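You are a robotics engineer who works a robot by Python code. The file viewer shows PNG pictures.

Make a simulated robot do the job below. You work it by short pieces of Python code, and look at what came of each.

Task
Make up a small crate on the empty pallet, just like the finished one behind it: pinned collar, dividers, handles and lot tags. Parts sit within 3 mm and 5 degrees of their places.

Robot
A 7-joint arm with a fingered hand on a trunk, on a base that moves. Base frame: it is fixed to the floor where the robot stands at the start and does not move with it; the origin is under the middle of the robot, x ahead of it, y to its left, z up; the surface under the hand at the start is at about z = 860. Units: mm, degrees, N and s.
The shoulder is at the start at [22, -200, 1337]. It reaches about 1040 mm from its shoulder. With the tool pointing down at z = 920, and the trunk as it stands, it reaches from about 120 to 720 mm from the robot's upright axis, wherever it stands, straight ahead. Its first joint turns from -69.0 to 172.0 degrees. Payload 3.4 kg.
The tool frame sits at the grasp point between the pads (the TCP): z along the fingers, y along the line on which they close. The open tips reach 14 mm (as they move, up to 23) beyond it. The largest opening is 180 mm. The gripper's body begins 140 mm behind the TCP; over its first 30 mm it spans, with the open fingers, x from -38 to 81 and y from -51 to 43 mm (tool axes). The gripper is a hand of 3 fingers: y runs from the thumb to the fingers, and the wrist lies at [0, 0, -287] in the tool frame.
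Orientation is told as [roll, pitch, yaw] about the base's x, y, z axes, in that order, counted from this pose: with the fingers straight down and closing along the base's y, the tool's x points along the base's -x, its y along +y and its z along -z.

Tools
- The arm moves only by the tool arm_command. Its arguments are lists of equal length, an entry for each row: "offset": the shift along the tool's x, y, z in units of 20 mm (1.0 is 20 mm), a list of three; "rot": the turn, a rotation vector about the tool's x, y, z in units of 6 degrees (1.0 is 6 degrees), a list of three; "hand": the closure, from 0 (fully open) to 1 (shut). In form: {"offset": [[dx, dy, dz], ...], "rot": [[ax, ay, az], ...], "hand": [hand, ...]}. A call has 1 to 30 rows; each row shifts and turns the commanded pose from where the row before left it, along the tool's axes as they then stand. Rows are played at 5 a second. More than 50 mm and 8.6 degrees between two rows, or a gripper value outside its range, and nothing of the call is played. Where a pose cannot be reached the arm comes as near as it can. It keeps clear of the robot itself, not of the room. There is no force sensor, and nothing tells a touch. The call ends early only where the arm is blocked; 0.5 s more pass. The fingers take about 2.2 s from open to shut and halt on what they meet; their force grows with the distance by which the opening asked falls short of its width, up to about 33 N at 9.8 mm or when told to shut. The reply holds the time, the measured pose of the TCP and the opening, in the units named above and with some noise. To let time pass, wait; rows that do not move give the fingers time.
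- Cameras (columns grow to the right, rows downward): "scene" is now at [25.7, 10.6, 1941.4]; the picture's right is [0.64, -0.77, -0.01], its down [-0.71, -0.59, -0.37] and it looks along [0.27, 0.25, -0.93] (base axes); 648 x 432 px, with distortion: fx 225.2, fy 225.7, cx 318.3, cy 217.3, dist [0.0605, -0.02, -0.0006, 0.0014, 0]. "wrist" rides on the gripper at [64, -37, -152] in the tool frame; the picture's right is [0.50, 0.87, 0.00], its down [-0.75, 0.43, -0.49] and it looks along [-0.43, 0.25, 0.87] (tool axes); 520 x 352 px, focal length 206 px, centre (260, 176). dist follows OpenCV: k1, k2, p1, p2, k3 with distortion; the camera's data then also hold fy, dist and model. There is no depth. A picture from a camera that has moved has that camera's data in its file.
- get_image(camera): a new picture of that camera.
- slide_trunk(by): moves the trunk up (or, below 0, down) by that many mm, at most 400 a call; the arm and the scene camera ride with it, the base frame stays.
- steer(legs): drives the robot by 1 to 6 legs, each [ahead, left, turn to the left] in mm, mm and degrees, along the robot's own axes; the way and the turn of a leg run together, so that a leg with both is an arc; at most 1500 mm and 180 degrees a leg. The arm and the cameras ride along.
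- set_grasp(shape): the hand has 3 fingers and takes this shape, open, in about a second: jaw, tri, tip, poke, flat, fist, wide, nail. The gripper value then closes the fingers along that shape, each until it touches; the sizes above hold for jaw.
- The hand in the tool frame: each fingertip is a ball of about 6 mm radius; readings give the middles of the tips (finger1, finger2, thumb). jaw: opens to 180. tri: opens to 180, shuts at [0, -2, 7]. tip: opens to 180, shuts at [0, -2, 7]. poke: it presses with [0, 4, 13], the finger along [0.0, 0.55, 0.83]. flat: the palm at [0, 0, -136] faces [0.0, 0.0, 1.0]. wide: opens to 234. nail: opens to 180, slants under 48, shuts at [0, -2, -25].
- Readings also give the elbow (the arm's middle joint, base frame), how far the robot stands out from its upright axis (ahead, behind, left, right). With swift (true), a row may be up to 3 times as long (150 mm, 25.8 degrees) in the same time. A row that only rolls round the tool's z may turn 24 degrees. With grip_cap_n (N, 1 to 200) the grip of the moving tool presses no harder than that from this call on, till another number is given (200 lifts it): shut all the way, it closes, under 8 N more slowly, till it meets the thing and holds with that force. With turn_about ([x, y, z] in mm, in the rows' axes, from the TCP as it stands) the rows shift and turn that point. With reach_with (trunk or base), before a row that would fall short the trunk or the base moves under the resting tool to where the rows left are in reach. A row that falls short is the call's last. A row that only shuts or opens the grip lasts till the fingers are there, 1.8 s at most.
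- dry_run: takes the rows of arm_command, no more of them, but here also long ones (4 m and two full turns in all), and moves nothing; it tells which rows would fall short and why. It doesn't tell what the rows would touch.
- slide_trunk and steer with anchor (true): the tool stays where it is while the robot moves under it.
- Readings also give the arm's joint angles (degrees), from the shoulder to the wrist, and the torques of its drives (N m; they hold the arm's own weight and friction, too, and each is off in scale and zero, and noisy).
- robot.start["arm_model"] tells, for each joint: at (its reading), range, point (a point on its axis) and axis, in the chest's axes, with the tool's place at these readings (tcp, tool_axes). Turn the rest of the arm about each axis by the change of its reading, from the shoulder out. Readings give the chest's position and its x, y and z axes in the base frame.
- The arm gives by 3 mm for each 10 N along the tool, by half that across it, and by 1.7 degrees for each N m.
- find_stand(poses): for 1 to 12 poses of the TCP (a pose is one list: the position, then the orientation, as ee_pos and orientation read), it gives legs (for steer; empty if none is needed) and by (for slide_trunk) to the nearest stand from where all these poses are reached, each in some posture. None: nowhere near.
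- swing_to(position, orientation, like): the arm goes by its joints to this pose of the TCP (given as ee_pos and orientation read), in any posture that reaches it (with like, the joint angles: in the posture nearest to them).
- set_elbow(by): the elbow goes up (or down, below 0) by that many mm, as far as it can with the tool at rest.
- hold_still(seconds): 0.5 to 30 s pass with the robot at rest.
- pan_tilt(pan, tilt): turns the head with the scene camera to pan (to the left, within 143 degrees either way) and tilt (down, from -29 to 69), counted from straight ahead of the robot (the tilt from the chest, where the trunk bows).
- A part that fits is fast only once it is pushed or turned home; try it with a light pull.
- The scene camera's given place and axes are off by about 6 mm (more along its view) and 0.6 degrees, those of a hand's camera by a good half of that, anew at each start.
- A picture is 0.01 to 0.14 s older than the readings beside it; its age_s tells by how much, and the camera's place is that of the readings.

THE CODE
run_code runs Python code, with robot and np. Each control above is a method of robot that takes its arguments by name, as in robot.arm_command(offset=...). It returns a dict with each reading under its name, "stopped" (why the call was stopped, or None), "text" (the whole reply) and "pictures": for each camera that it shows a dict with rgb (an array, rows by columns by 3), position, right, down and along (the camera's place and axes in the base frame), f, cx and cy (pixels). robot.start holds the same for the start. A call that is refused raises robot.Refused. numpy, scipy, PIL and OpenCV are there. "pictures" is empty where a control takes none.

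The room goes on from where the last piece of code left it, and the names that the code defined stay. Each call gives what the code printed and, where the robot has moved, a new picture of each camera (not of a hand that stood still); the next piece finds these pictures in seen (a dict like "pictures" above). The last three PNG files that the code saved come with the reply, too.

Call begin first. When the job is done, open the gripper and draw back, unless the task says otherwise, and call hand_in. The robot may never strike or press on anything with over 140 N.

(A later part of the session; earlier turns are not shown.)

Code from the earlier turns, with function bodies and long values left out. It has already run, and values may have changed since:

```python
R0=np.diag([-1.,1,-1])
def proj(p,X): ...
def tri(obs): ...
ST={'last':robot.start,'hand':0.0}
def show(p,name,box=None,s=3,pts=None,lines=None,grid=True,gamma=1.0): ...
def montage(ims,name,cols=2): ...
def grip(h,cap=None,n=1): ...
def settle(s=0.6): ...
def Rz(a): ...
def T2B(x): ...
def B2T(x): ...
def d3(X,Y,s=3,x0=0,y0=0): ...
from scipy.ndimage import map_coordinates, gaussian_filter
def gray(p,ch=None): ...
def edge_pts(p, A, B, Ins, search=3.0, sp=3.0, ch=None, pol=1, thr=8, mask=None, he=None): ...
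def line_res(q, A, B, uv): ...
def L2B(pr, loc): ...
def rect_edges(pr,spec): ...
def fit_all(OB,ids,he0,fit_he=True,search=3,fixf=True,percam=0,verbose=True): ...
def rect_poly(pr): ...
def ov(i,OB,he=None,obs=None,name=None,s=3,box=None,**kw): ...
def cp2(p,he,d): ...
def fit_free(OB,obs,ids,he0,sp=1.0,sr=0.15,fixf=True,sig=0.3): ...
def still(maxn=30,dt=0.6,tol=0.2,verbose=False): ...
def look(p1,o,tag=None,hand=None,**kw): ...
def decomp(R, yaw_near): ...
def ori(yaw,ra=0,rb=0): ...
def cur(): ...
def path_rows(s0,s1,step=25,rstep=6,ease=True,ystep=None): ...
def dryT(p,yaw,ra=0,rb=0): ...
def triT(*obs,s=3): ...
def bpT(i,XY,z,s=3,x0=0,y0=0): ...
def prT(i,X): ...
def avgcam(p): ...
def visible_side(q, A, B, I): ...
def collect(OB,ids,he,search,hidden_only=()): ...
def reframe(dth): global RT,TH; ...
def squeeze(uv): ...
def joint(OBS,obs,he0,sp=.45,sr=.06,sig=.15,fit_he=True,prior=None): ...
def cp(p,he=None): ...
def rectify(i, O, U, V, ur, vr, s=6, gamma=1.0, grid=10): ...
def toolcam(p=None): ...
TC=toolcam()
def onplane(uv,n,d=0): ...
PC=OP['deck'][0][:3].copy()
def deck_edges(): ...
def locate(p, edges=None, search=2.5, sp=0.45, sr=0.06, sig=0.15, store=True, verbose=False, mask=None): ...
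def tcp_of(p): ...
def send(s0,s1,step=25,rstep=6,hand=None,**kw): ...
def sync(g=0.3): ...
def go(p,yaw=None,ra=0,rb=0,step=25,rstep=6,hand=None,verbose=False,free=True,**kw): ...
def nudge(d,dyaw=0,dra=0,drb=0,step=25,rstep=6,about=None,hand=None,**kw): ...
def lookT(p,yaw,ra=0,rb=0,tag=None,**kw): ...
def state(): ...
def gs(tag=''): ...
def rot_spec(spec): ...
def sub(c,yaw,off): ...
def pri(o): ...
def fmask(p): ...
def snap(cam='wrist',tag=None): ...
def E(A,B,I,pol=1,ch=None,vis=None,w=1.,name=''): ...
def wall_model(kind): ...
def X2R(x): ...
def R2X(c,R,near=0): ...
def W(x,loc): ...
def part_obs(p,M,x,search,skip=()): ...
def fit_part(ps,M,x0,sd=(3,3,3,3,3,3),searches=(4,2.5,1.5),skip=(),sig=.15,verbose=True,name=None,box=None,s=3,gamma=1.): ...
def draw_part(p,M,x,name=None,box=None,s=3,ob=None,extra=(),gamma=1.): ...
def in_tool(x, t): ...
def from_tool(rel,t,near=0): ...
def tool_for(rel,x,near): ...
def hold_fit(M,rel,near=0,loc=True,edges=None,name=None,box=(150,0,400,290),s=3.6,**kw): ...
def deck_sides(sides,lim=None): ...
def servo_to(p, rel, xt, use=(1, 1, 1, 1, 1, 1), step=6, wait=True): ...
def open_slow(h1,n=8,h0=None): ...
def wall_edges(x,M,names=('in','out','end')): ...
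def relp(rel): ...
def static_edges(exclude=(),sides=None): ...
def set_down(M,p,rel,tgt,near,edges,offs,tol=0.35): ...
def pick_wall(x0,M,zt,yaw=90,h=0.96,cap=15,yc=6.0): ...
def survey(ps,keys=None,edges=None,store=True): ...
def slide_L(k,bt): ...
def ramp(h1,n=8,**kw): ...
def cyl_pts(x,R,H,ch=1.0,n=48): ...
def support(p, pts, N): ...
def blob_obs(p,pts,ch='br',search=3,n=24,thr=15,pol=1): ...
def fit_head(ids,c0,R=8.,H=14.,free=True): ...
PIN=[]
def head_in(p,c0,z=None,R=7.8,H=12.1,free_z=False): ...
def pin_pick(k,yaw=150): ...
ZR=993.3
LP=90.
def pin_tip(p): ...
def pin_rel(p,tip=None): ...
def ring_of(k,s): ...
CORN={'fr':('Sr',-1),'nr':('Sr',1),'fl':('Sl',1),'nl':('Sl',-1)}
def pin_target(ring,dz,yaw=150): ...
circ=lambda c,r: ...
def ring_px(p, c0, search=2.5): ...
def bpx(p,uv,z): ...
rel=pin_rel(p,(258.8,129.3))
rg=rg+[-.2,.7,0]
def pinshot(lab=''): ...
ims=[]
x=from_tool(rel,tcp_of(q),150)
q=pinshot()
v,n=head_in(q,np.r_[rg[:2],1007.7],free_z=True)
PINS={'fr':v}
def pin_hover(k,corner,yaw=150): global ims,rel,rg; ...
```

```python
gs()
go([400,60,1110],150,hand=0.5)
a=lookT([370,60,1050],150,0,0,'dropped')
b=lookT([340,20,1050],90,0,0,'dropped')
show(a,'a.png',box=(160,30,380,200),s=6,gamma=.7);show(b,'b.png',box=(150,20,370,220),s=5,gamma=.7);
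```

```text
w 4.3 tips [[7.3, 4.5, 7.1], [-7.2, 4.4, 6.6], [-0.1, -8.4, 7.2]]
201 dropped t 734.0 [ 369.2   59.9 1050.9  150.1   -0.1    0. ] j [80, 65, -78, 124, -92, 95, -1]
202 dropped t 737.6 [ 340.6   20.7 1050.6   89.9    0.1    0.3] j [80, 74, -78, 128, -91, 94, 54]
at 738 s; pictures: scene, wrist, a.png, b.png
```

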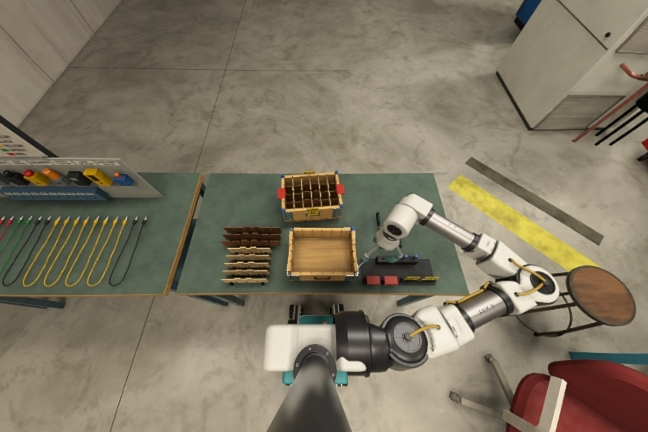

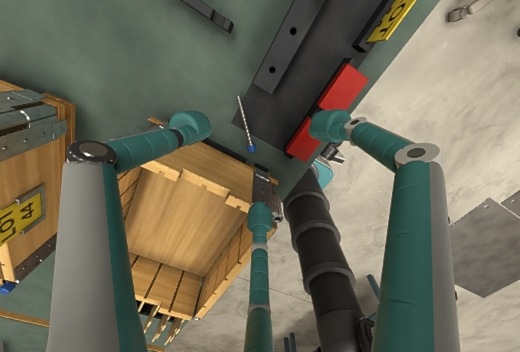

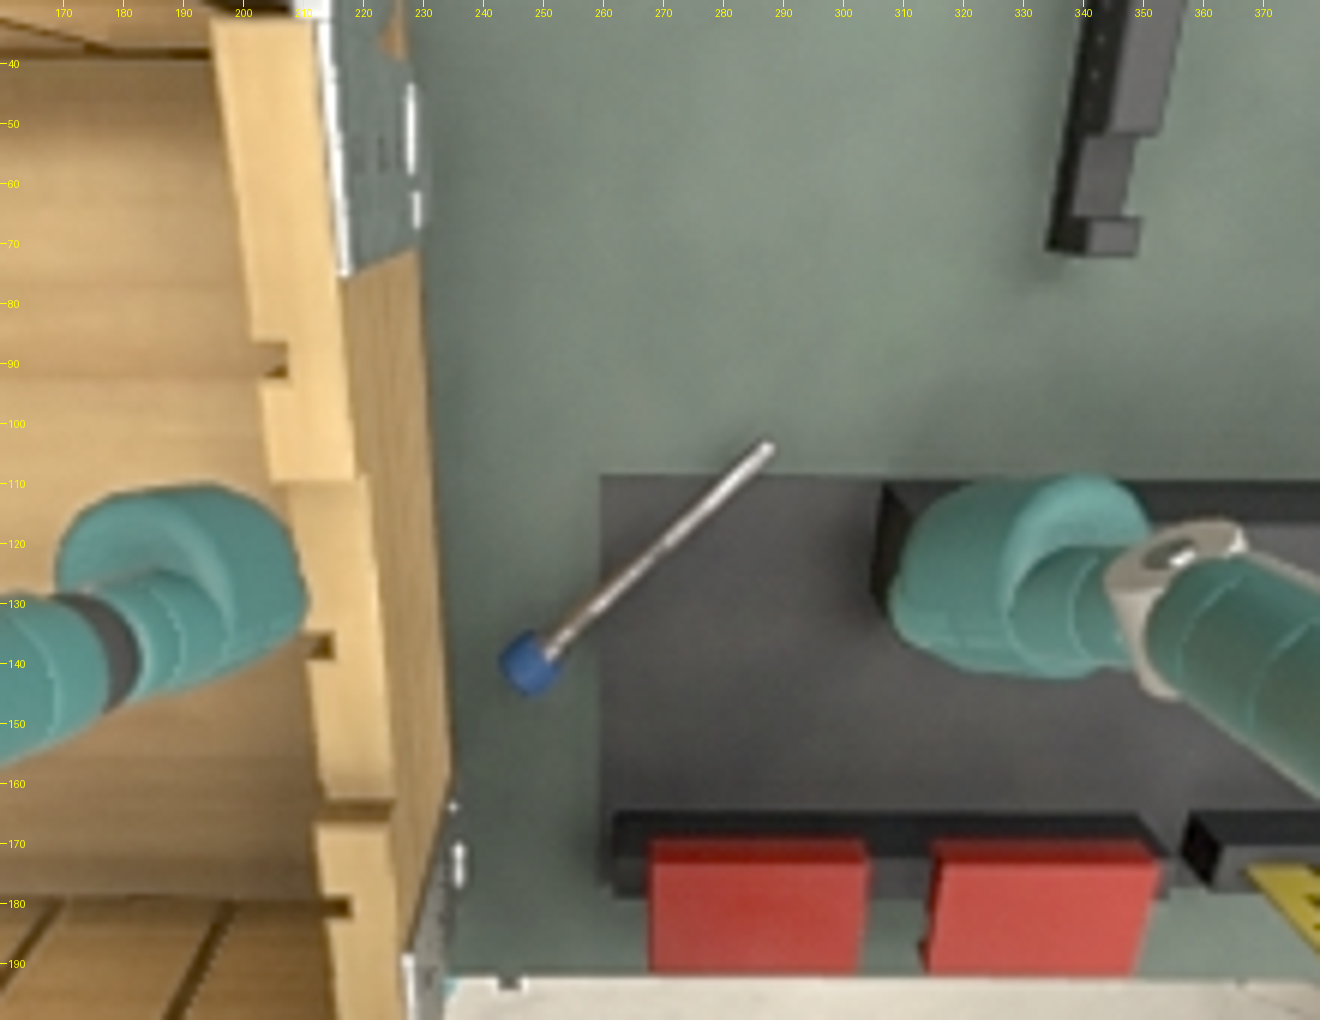

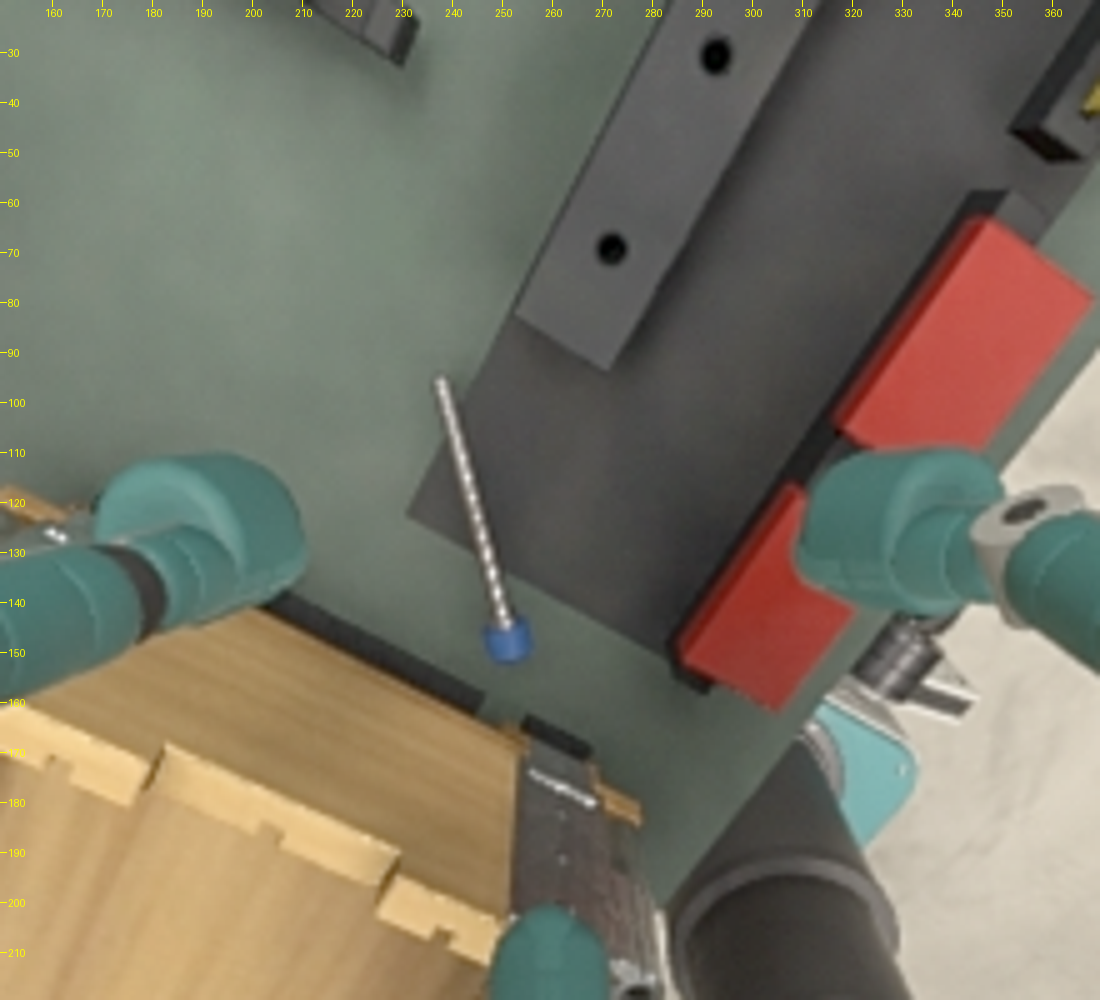

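```python
ha=(160+(531)/6-.5,30+663/6-.5); hb=(150+508/5-.5,20+640/5-.5); ta=(160+771/6-.5,30+444/6-.5); tb=(150+440/5-.5,20+375/5-.5)
Hd=B2T(tri([(cp(a),ha),(cp(b),hb)])[0]); Tp=B2T(tri([(cp(a),ta),(cp(b),tb)])[0]); print(Hd,Tp,np.linalg.norm(Hd-Tp)+6)
print(bpx(a,ha,868),bpx(b,hb,868),bpx(a,ta,865),bpx(b,tb,865))
def pin_pick(k,yaw=150,zt=950.5):
    c=PIN[k][:3].copy()
    go([c[0],c[1],1050],yaw,hand=0.80)
    go([c[0],c[1],978],yaw,step=12)
    p=snap(); v,n=head_in(p,c); t=tcp_of(p); print('head-tcp',v-t[:3],n)
    nudge([v[0]-t[0],v[1]-t[1],zt-t[2]],step=6); still(dt=.5)
    p=snap(); v,n=head_in(p,c); t=tcp_of(p); print('head-tcp',v-t[:3],n)
    if np.abs((v-t[:3])[:2]).max()>.9:
        nudge([v[0]-t[0],v[1]-t[1],0]); still(dt=.5); p=snap(); v,n=head_in(p,c); t=tcp_of(p); print('head-tcp',v-t[:3],n)
    grip(0.9,cap=8,n=2); grip(1.0,n=2); settle(.6); gs()
    p1=snap()
    nudge([0,0,20],step=5); still(dt=.5); p2=snap(); gs()
    nudge([0,0,15],step=5); still(dt=.5); sync(); settle(3); p3=snap(); gs()
    montage([show(q,None,box=(215,95,305,205),s=5.5,gamma=.7) for q in (p1,p2,p3)],'a.png',3)
    return p3
p=pin_pick(2)
```

```text
[323.8  79.3 872.2] [382.2  16.1 868.1] 92.16587185942784
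[322.6  79.4 868. ] [322.9  81.1 868. ] [381.5  15.7 865. ] [382.3  16.6 865. ]
head-tcp [ -0.2   0.4 -19.2] 18
head-tcp [-0.5  0.7  5.1] 17
 w 17.5 tips [[10.3, 5.6, 6.1], [-9.0, 5.6, 5.9], [-0.4, -12.8, 5.0]]
 w 17.5 tips [[10.3, 5.6, 6.1], [-9.0, 5.6, 5.9], [-0.4, -12.8, 5.0]]
 w 16.9 tips [[10.1, 5.7, 7.4], [-9.1, 5.3, 5.5], [-0.4, -12.8, 5.0]]
at 759 s; pictures: scene, wrist, a.png
```

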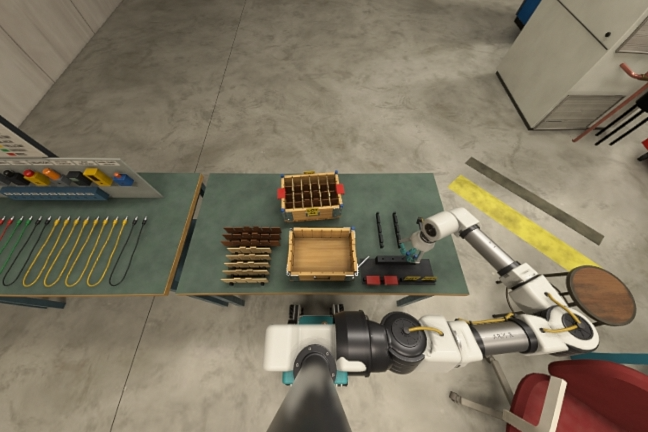

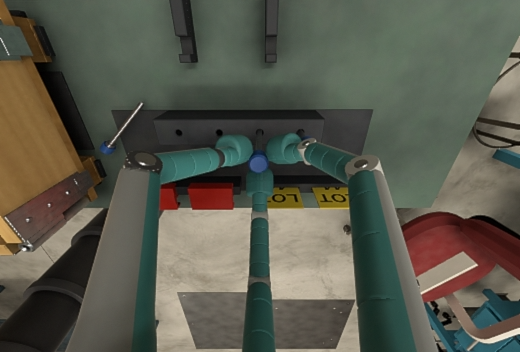

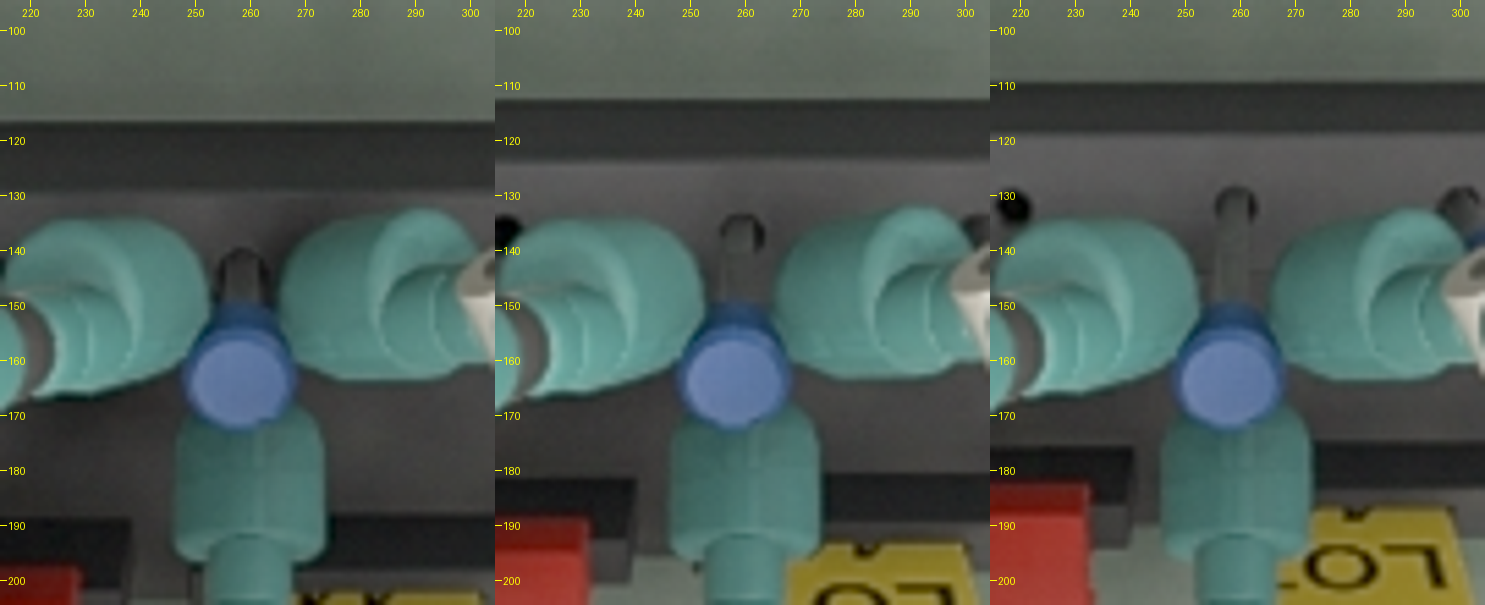

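```python
nudge([0,0,-34],step=5); still(dt=.5)
grip(0.82,n=2); nudge([0,0,-9],step=3); still(dt=.5)
p=snap(); v,n=head_in(p,PIN[2][:3]); t=tcp_of(p); print('head-tcp',v-t[:3],n)
grip(0.9,cap=8,n=2); grip(1.0,n=2); settle(.6); gs()
p1=snap()
nudge([0,0,20],step=5); still(dt=.5); p2=snap(); gs()
nudge([0,0,15],step=5); still(dt=.5); sync(); settle(3); p3=snap(); gs()
montage([show(q,None,box=(215,95,305,205),s=5.5,gamma=.7) for q in (p1,p2,p3)],'a.png',3)
```

```text
head-tcp [ 0.6  2.1 12.5] 16
 w 4.0 tips [[6.4, 2.6, 6.5], [-5.2, 3.9, 6.6], [0.5, -7.2, 5.6]]
 w 4.0 tips [[6.4, 2.6, 6.5], [-6.8, 3.4, 7.5], [0.5, -7.2, 5.6]]
 w 4.0 tips [[6.4, 2.6, 6.5], [-5.9, 3.8, 7.3], [0.5, -7.2, 5.6]]
at 776 s; pictures: scene, wrist, a.png
```

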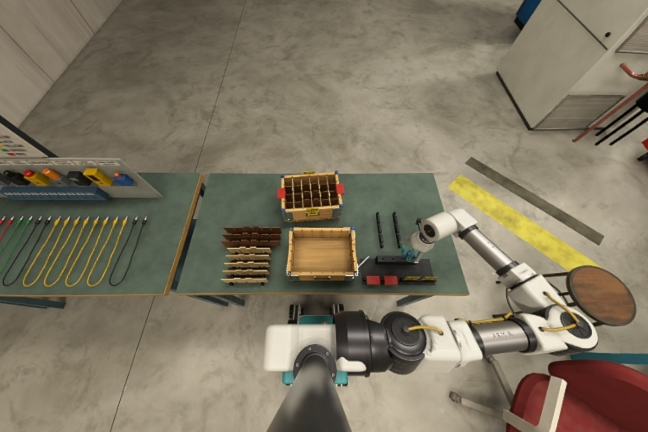

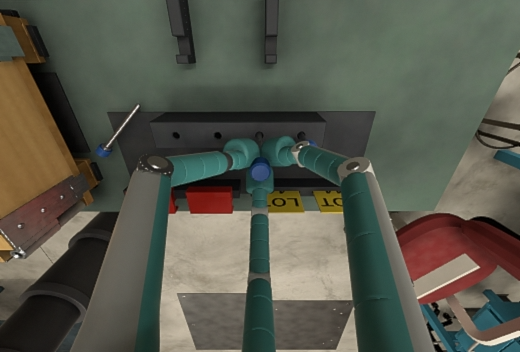

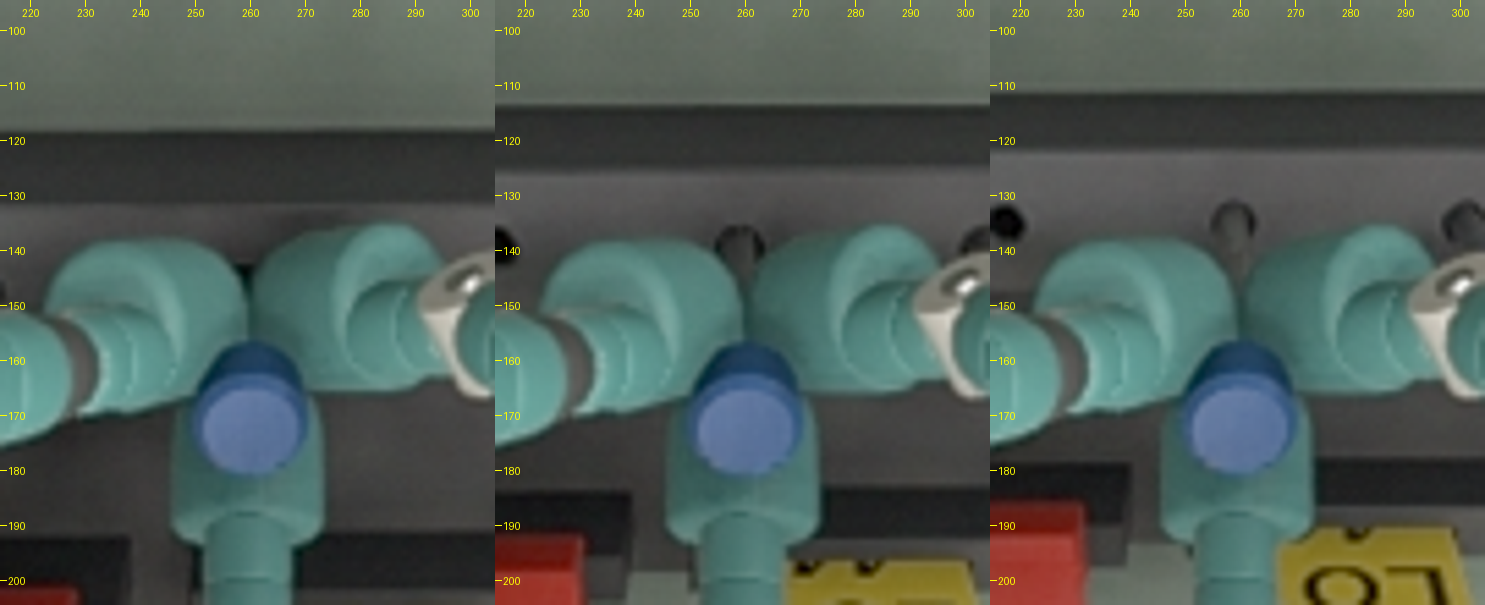

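```python
nudge([0,0,30],step=6); still(dt=.5)
c=cur(); go([c[0],c[1],1100],150,step=10)
go([400,230,1100],150,step=12,verbose=True); gs()
p=snap()
ax=[proj(TC,[[0,0,z]])[0] for z in (-16,-14,-12,60,70,80)]; print(np.round(ax,1).tolist())
show(p,'a.png',box=(235,115,285,190),s=14,pts=ax);
```

```text
t 790.7 [ 399.1  230.5 1100.5  150.1    0.4    0. ] off [-0.9  0.5  0.5  0.1  0.4  0. ] j [88, 35, -79, 113, -88, 100, 18]
 w 4.3 tips [[6.4, 2.6, 6.5], [-7.1, 3.3, 7.1], [-0.2, -7.5, 6.1]]
[[259.2, 172.2], [259.3, 170.9], [259.3, 169.6], [259.7, 137.9], [259.7, 134.9], [259.7, 132.1]]
at 791 s; pictures: scene, wrist, a.png
```

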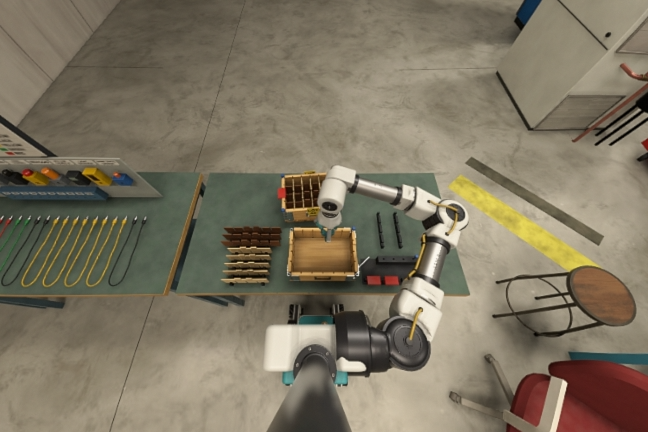

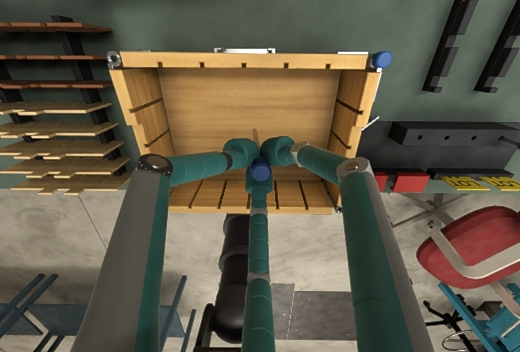

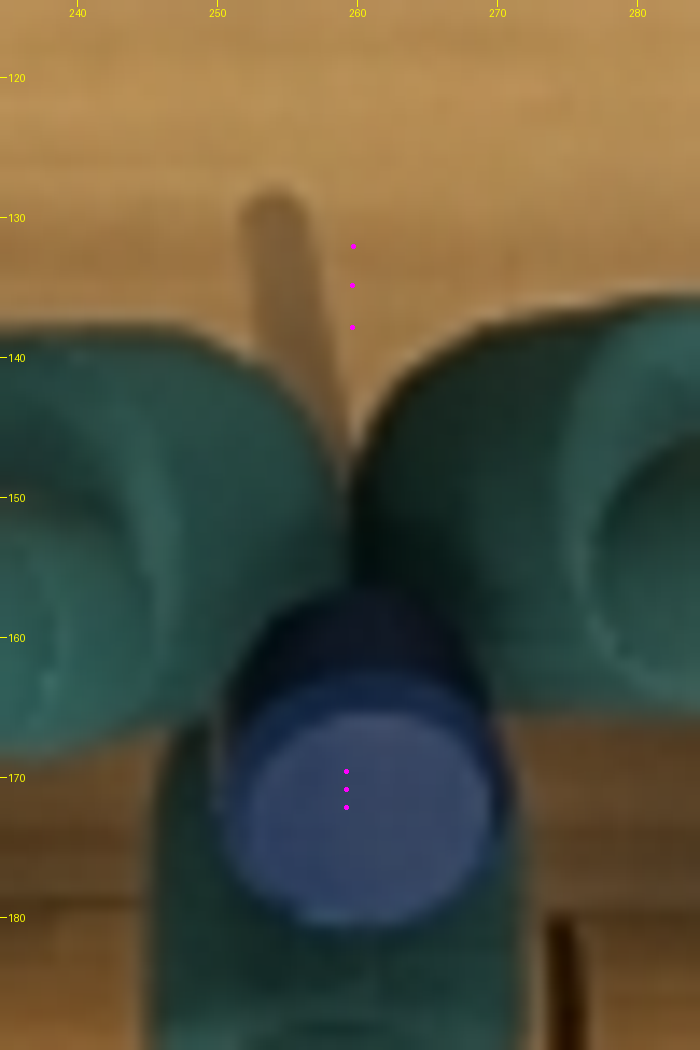

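```python
def tip_px(p,guess,dirv=None,rad=2.35):
    # fit a dark capsule end on a lighter background
    g=gray(p); best=None
    hd=np.array([259.6,160.])
    for du in np.arange(-4,4.01,.2):
        for dv in np.arange(-4,4.01,.2):
            c=np.array(guess)+[du,dv]; d=hd-c; d/=np.linalg.norm(d); n=np.array([-d[1],d[0]])
            th=np.radians(np.arange(-90,91,20)); N=np.r_[-np.outer(np.cos(th),d)+np.outer(np.sin(th),n),[n,-n,n,-n]]
            C=np.r_[np.tile(c,(len(th),1)),[c+2*d,c+2*d,c+4*d,c+4*d]]
            A=C+N*(rad+.7);B=C+N*(rad-.7)
            sc=(map_coordinates(g,[A[:,1],A[:,0]],order=1)-map_coordinates(g,[B[:,1],B[:,0]],order=1)).mean()
            if best is None or sc>best[0]: best=(sc,c)
    return best[1],best[0]
print(tip_px(p,(254,130)))
settle(3); p=snap(); tp,sc=tip_px(p,(254,130)); print(tp,sc)
go([440,340,1100],150,step=10); p=snap(); tp,sc=tip_px(p,tp); print(tp,sc); gs()
show(p,'a.png',box=(235,115,285,190),s=14,pts=[tp]);
```

```text
(array([254. , 130.4]), np.float64(29.94737791692746))
[254.8 130.2] 30.591708605358388
[256.  129.8] 30.703578430131355
 w 3.1 tips [[5.5, 2.8, 6.4], [-6.9, 3.5, 7.1], [0.0, -6.3, 7.0]]
at 798 s; pictures: scene, wrist, a.png
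```

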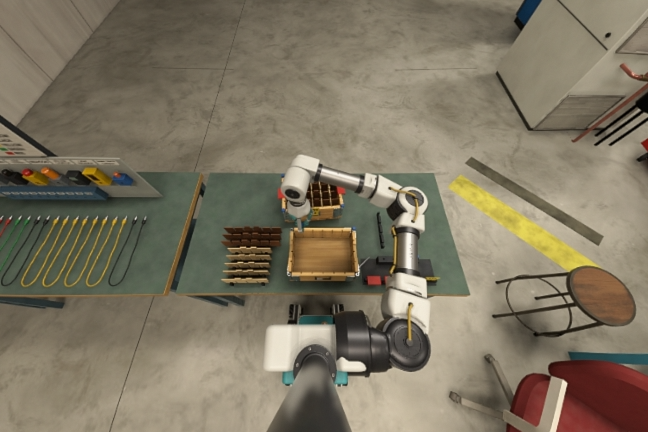

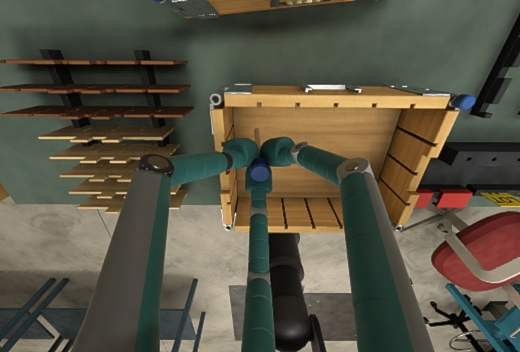

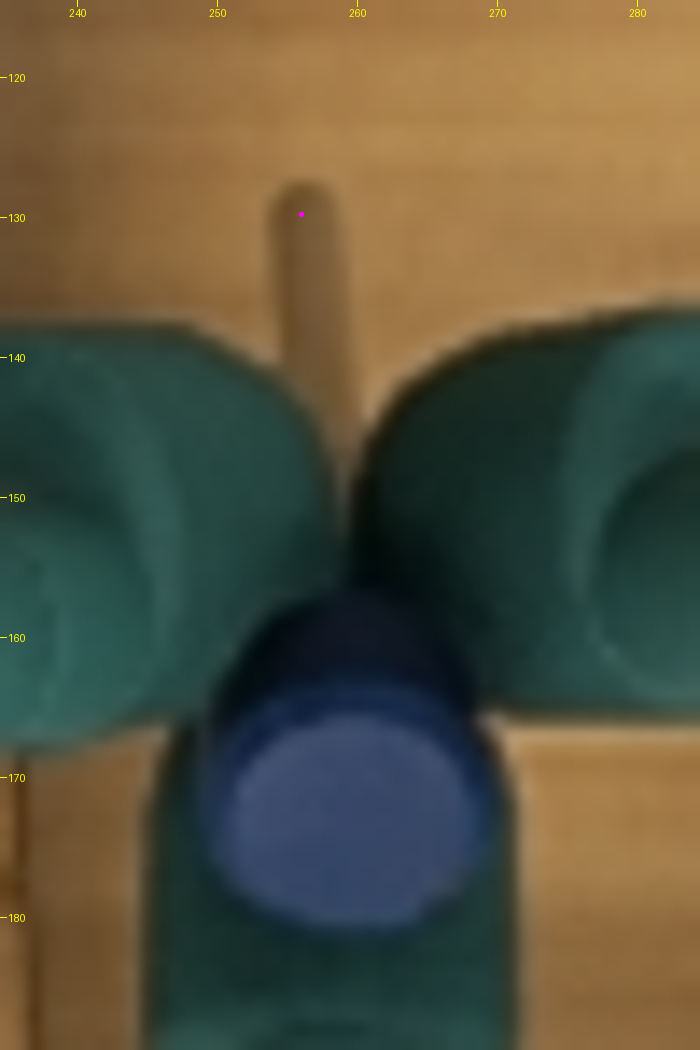

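```python
ZT=74.
def tip_world(p,tp):
    B=onplane(tp,[0,0,1],ZT); t=tcp_of(p); return t[:3]+X2R(t)@(R0@B)
ring=ring_of(*CORN['fl']); e=tip_world(p,tp)-ring; print(e)
nudge(-e+[-3,0,16],step=8); still(dt=.5); sync()
p=snap(); rp=ring_px(p,ring); rg=bpx(p,rp,ZR); tp,sc=tip_px(p,tp); print(rg-PC,ring-PC,tp,sc,tip_world(p,tp)-rg)
show(p,'a.png',box=(235,110,285,185),s=14,pts=[tp],lines=[prT(p,circ(rg,6.5))]);
```

```text
[-25.7 -48.4  34.8]
[105.4 144.   87.9] [103.8 143.6  88. ] [255.4 130. ] 76.17883493500312 [-4.6 -0.1 14.7]
at 802 s; pictures: scene, wrist, a.png
```

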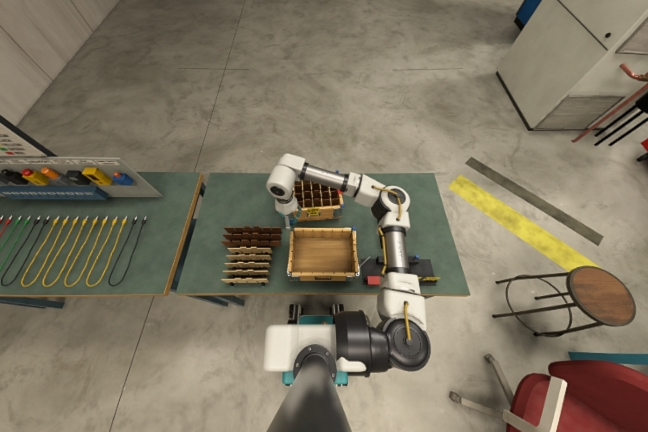

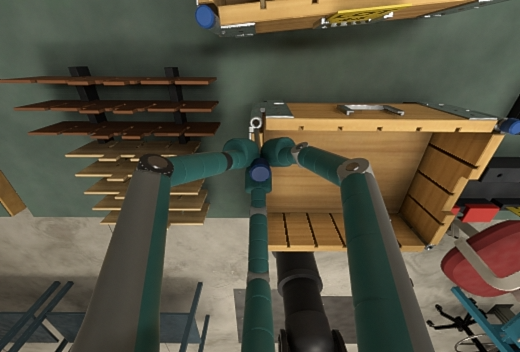

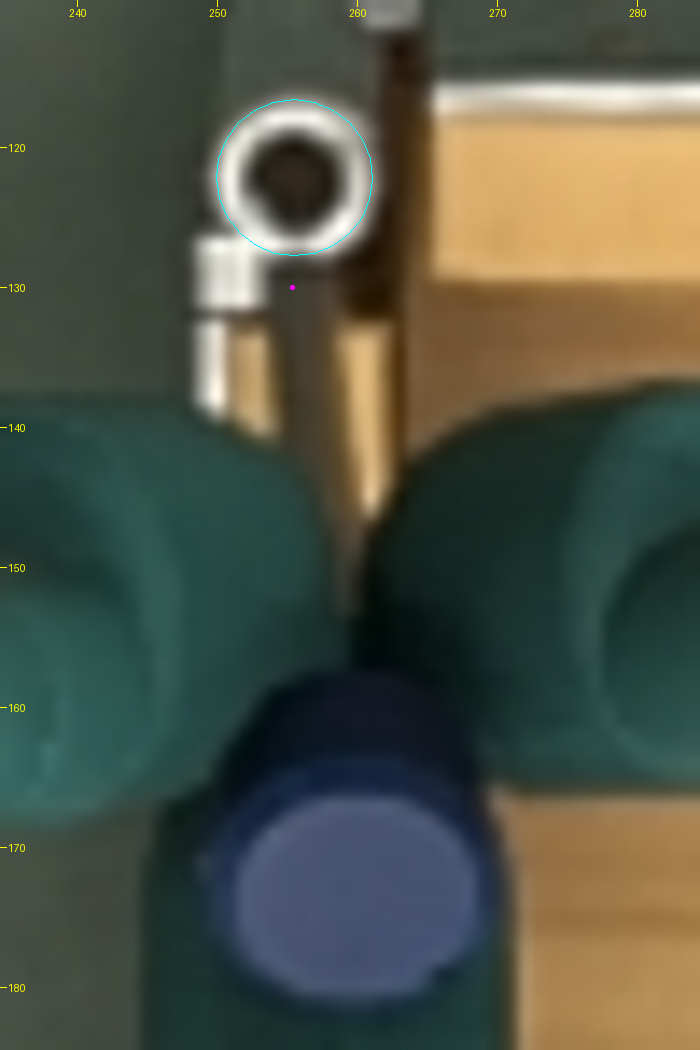

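```python
ims=[]
def pinshot(lab=''):
    still(dt=.5); q=snap(); t=tcp_of(q)
    ims.append(show(q,None,box=(238,112,280,184),s=7.3,lines=[prT(q,circ(rg,6.5))],gamma=.7)); print(lab,'tcp-ring',t[:3]-rg,ST['last']['fingertips'],ST['last']['joint torques']); return q
nudge([4.4,0.1,-7],step=3); q=pinshot()
nudge([0,0,-7],step=2); q=pinshot()
nudge([0,0,-6],step=2); q=pinshot()
montage(ims,'a.png',5)
```

```text
tcp-ring [-4.6 -4.1 81.7] [[5.5, 3.1, 7.3], [-6.3, 2.6, 7.6], [-0.1, -6.2, 6.0]] [31.63, -0.32, 7.29, 2.28, 0.64, 0.0, 0.02]
 tcp-ring [-4.8 -4.3 75.3] [[5.5, 3.1, 7.3], [-6.3, 2.6, 7.6], [-0.1, -6.2, 6.0]] [31.66, 0.33, 7.45, 2.52, 0.67, -0.01, 0.05]
 tcp-ring [-4.9 -5.  70.1] [[6.0, 1.9, 7.1], [-6.4, 3.7, 7.7], [-0.1, -6.2, 6.0]] [31.51, -0.1, 7.47, 2.48, 0.69, 0.02, 0.05]
at 808 s; pictures: scene, wrist, a.png
```

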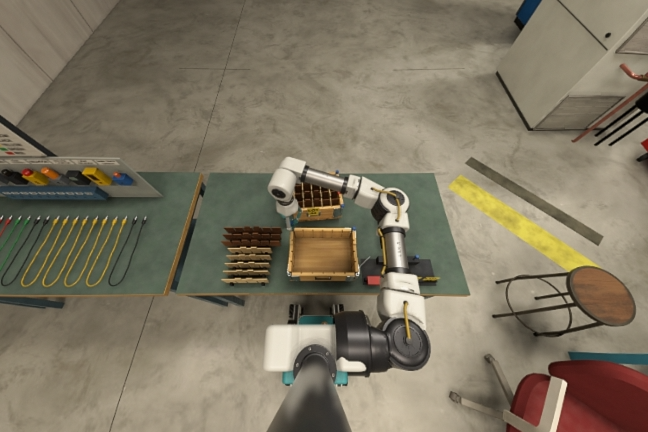

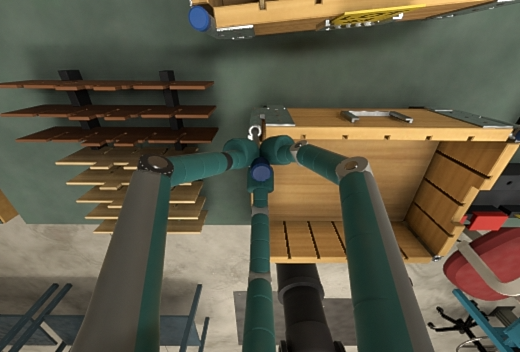

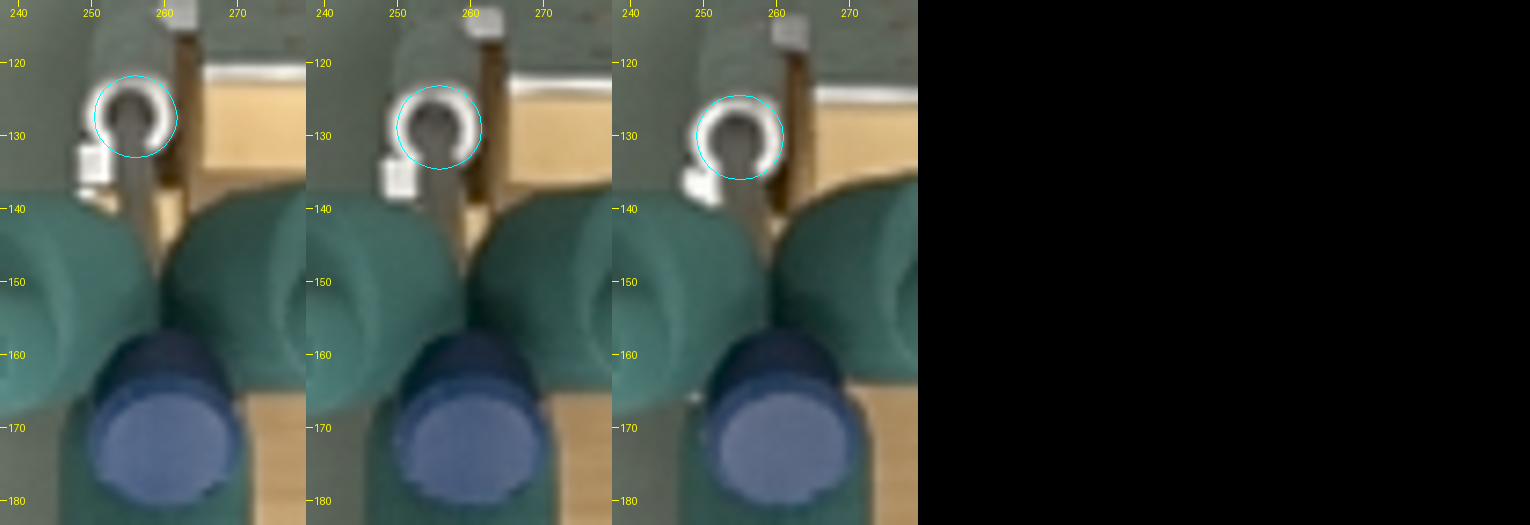

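```python
ims=[]
nudge([0,0,-3],0,-3.6,3.4,about=rg,rstep=1); q=pinshot()
nudge([0,0,-22],step=3); q=pinshot()
nudge([0,0,-12],step=2); q=pinshot()
nudge([0,0,-10],step=2); q=pinshot()
montage(ims,'a.png',5)
```

```text
tcp-ring [-0.5 -0.1 66.5] [[5.2, 2.8, 6.1], [-7.2, 3.1, 7.1], [-0.1, -6.2, 6.0]] [31.87, -0.02, 7.19, 2.65, 0.73, 0.03, 0.04]
 tcp-ring [-1.4  0.8 45.6] [[5.0, 3.3, 7.3], [-6.0, 3.0, 7.2], [-0.1, -6.2, 6.0]] [31.9, 0.01, 7.45, 2.68, 0.77, 0.09, 0.02]
 tcp-ring [-1.   1.3 33.9] [[5.0, 3.3, 7.3], [-6.0, 3.0, 7.2], [-0.2, -7.4, 6.7]] [31.94, -0.63, 6.97, 2.93, 0.83, 0.08, 0.02]
 tcp-ring [-1.   0.7 24.3] [[5.0, 3.3, 7.3], [-6.0, 3.0, 7.2], [-0.2, -7.4, 6.7]] [32.0, -0.43, 7.24, 2.86, 0.8, 0.14, 0.04]
at 819 s; pictures: scene, wrist, a.png
```

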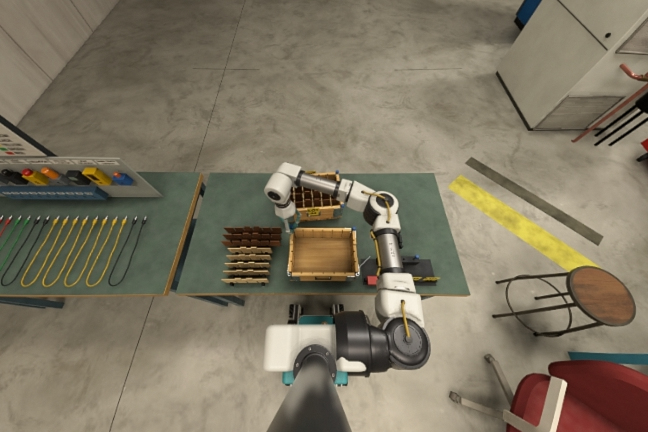

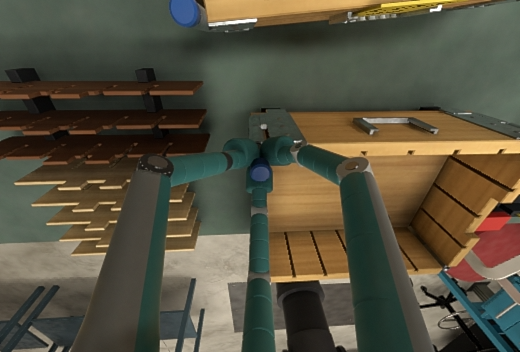

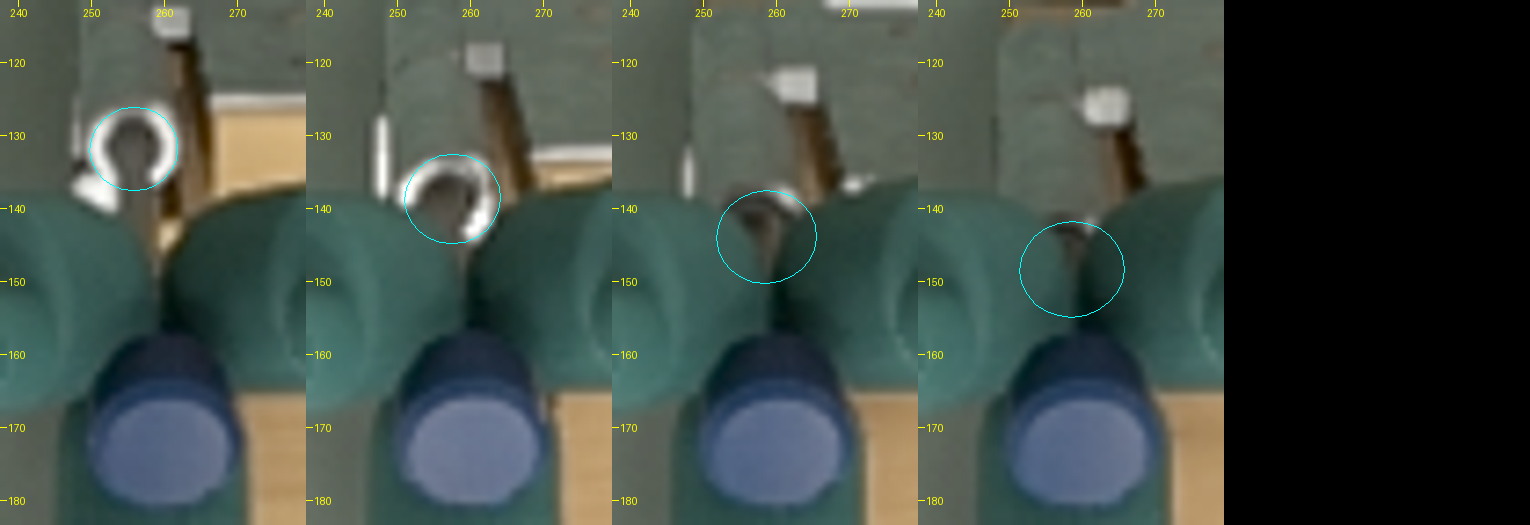

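```python
ims=[]
nudge([0,0,-2],step=2); still(dt=.5)
grip(0.8,n=2); settle(.8); q=pinshot()
nudge([0,0,20],0,3.6,-3.4,step=5); q=pinshot()
v,n=head_in(q,np.r_[rg[:2],1007.7],free_z=True); print(v-PC,v[2],n)
montage(ims,'a.png',5)
```

```text
tcp-ring [-0.7  0.2 21.4] [[21.1, 11.9, 6.4], [-21.4, 11.7, 6.9], [0.4, -23.9, 6.9]] [32.06, -0.58, 7.13, 3.13, 0.68, 0.08, 0.02]
 tcp-ring [-1.6  0.7 40.7] [[21.1, 11.9, 6.4], [-21.4, 11.7, 6.9], [0.4, -23.9, 6.9]] [31.38, -0.52, 7.25, 2.21, 0.63, 0.01, 0.03]
[103.9 145.3 102.2] 1007.591054050914 15
at 825 s; pictures: scene, wrist, a.png
```

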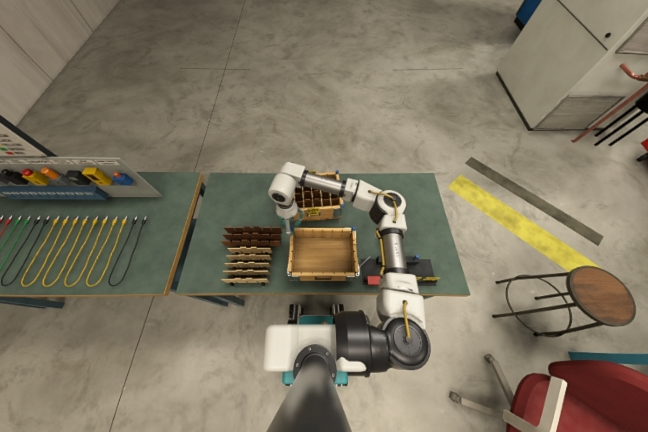

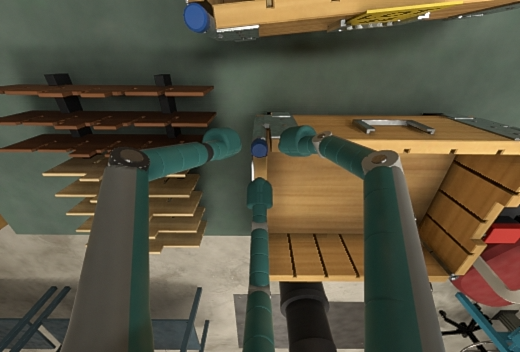

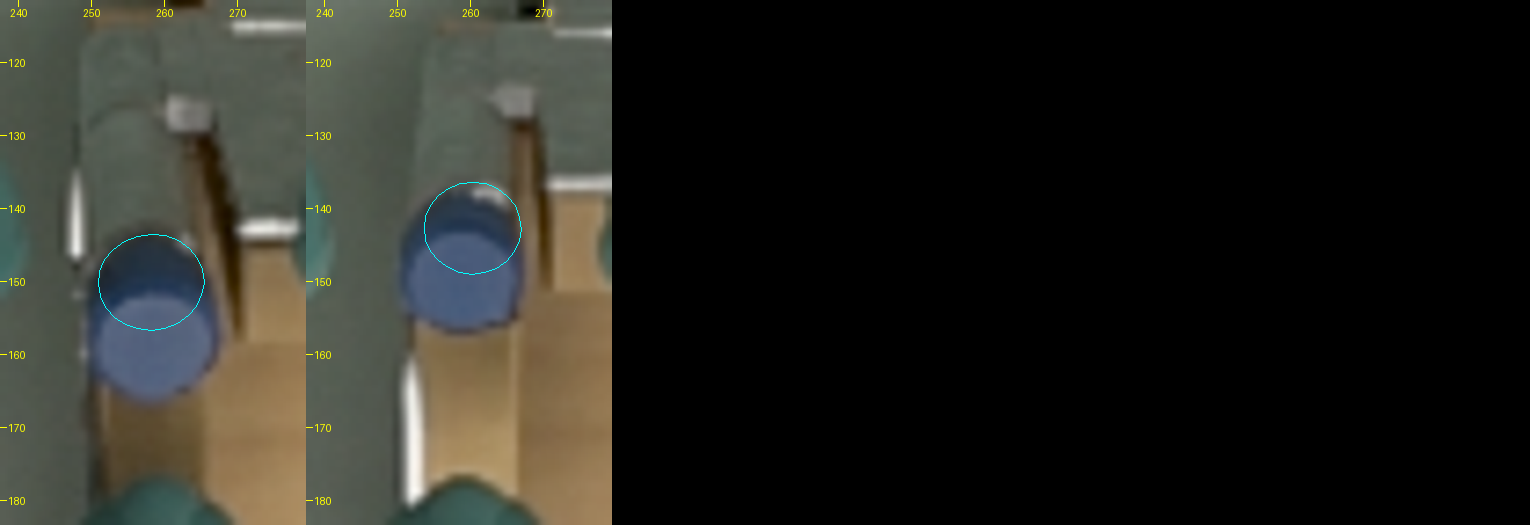

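```python
PINS['fl']=v
c=cur(); go([c[0],c[1],1075],150)
go([380,100,1085],150)
p=pin_pick(3,zt=943.5)
r=ST['last']; assert np.linalg.norm(r['fingertips'][0][:2])<9.5
nudge([0,0,30],step=6); still(dt=.5)
c=cur(); go([c[0],c[1],1100],150,step=10)
go([310,345,1100],150,step=14,verbose=True); gs()
p=snap(); tp,sc=tip_px(p,(259,133)); print(tp,sc)
show(p,'b.png',box=(235,115,285,190),s=14,pts=[tp]);
```

```text
head-tcp [ -0.1  -0.4 -21.6] 18
head-tcp [ 0.5  0.3 14.3] 17
 w 4.5 tips [[6.7, 3.5, 6.6], [-4.4, 2.9, 7.6], [0.2, -6.6, 5.8]]
 w 4.1 tips [[8.4, 4.8, 7.2], [-5.5, 3.8, 7.5], [0.4, -4.4, 6.0]]
 w 4.1 tips [[6.9, 3.8, 5.7], [-5.5, 3.8, 7.5], [1.4, -5.6, 5.4]]
t 869.4 [ 311.1  342.  1100.5  150.1    0.1   -0.4] off [ 1.1 -3.   0.5  0.1  0.1 -0.4] j [90, 16, -81, 116, -87, 98, 40]
 w 4.4 tips [[6.5, 4.2, 5.7], [-4.7, 4.0, 5.7], [-0.1, -6.2, 6.9]]
[263.  129.4] 8.87575197525498
at 869 s; pictures: scene, wrist, a.png, b.png
```

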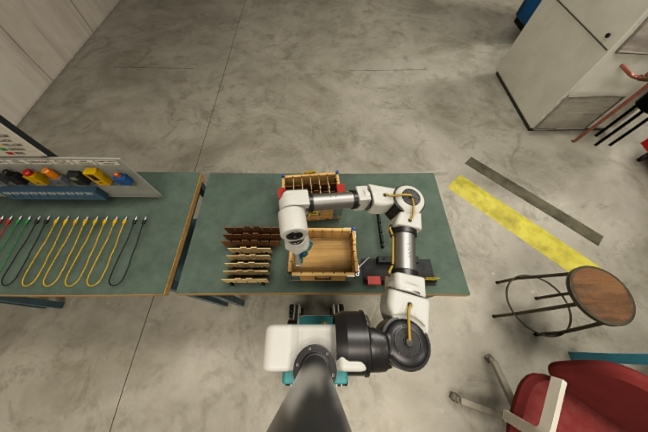

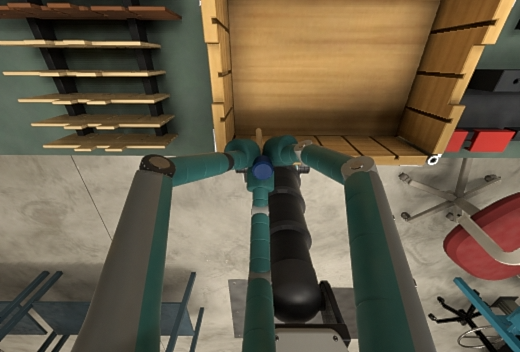

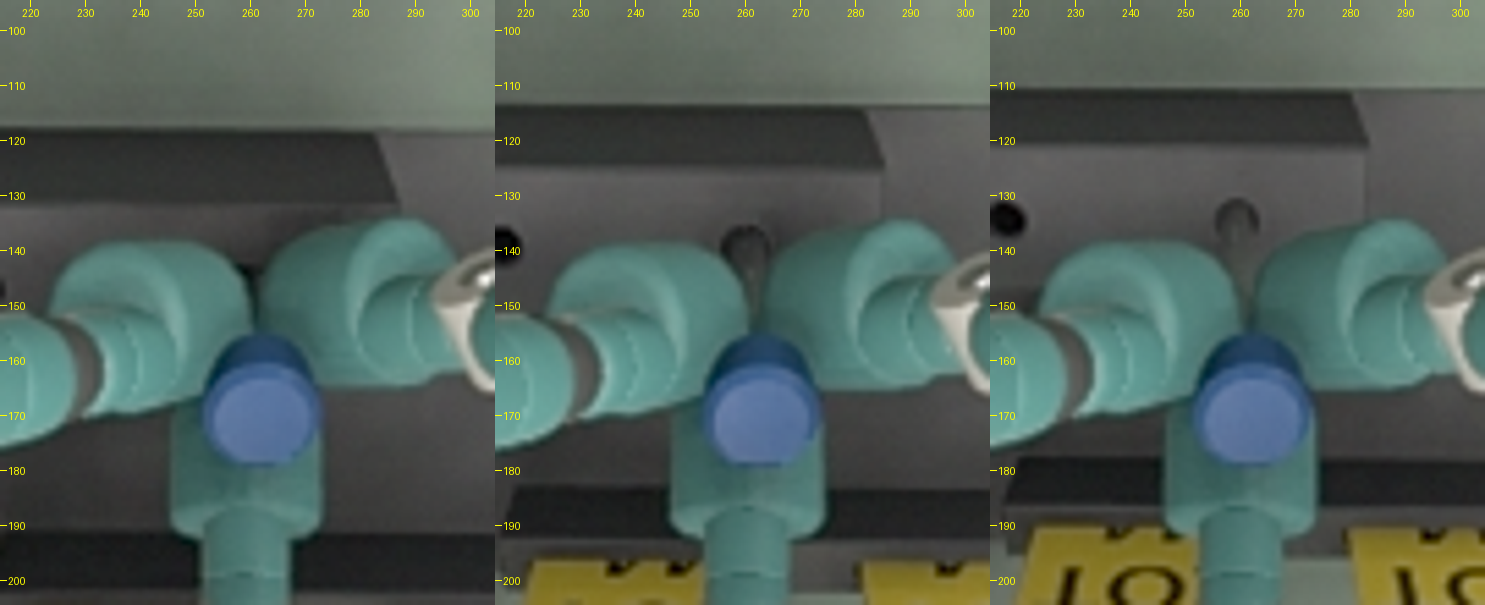

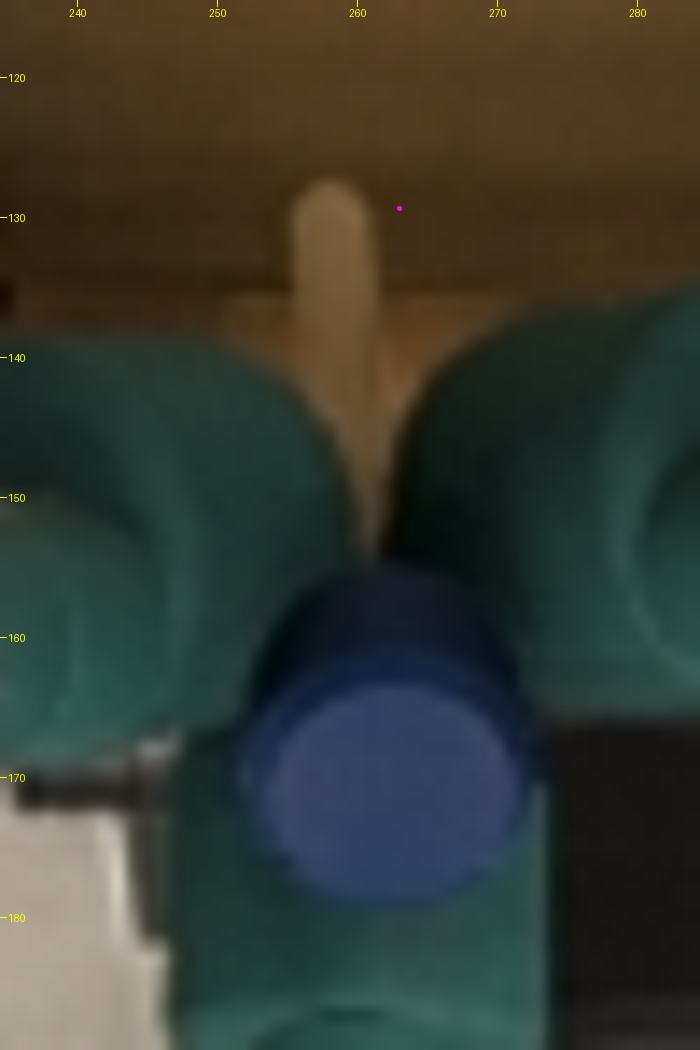

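```python
tp=np.array([258.0,129.9]); hp=np.array([262.4,171.3])
def head_world(p,hp): B=onplane(hp,[0,0,1],ZT-LP); t=tcp_of(p); return t[:3]+X2R(t)@(R0@B)
tw=tip_world(p,tp); d=head_world(p,hp)-tw; print(d)
ring=ring_of(*CORN['nl'])
nudge(ring-tw+[-3,0,30],0,np.degrees(d[1]/d[2]),-np.degrees(d[0]/d[2]),about=tw,step=8); still(dt=.5); sync()
nudge([0,0,-14],step=5); still(dt=.5)
p=snap(); rp=ring_px(p,ring); rg=bpx(p,rp,ZR); print(rg-PC,ring-PC,tip_world(p,tp)-rg,head_world(p,hp)-rg)
show(p,'a.png',box=(235,110,285,185),s=14,pts=[tp,hp],lines=[prT(p,circ(rg,6.5))],gamma=.7);
```

```text
[-4.3 -4.3 90. ]
[-102.6  145.4   87.9] [-102.2  143.6   88. ] [-5.2 -0.2 16. ] [ -5.2  -0.  106.2]
at 875 s; pictures: scene, wrist, a.png
```

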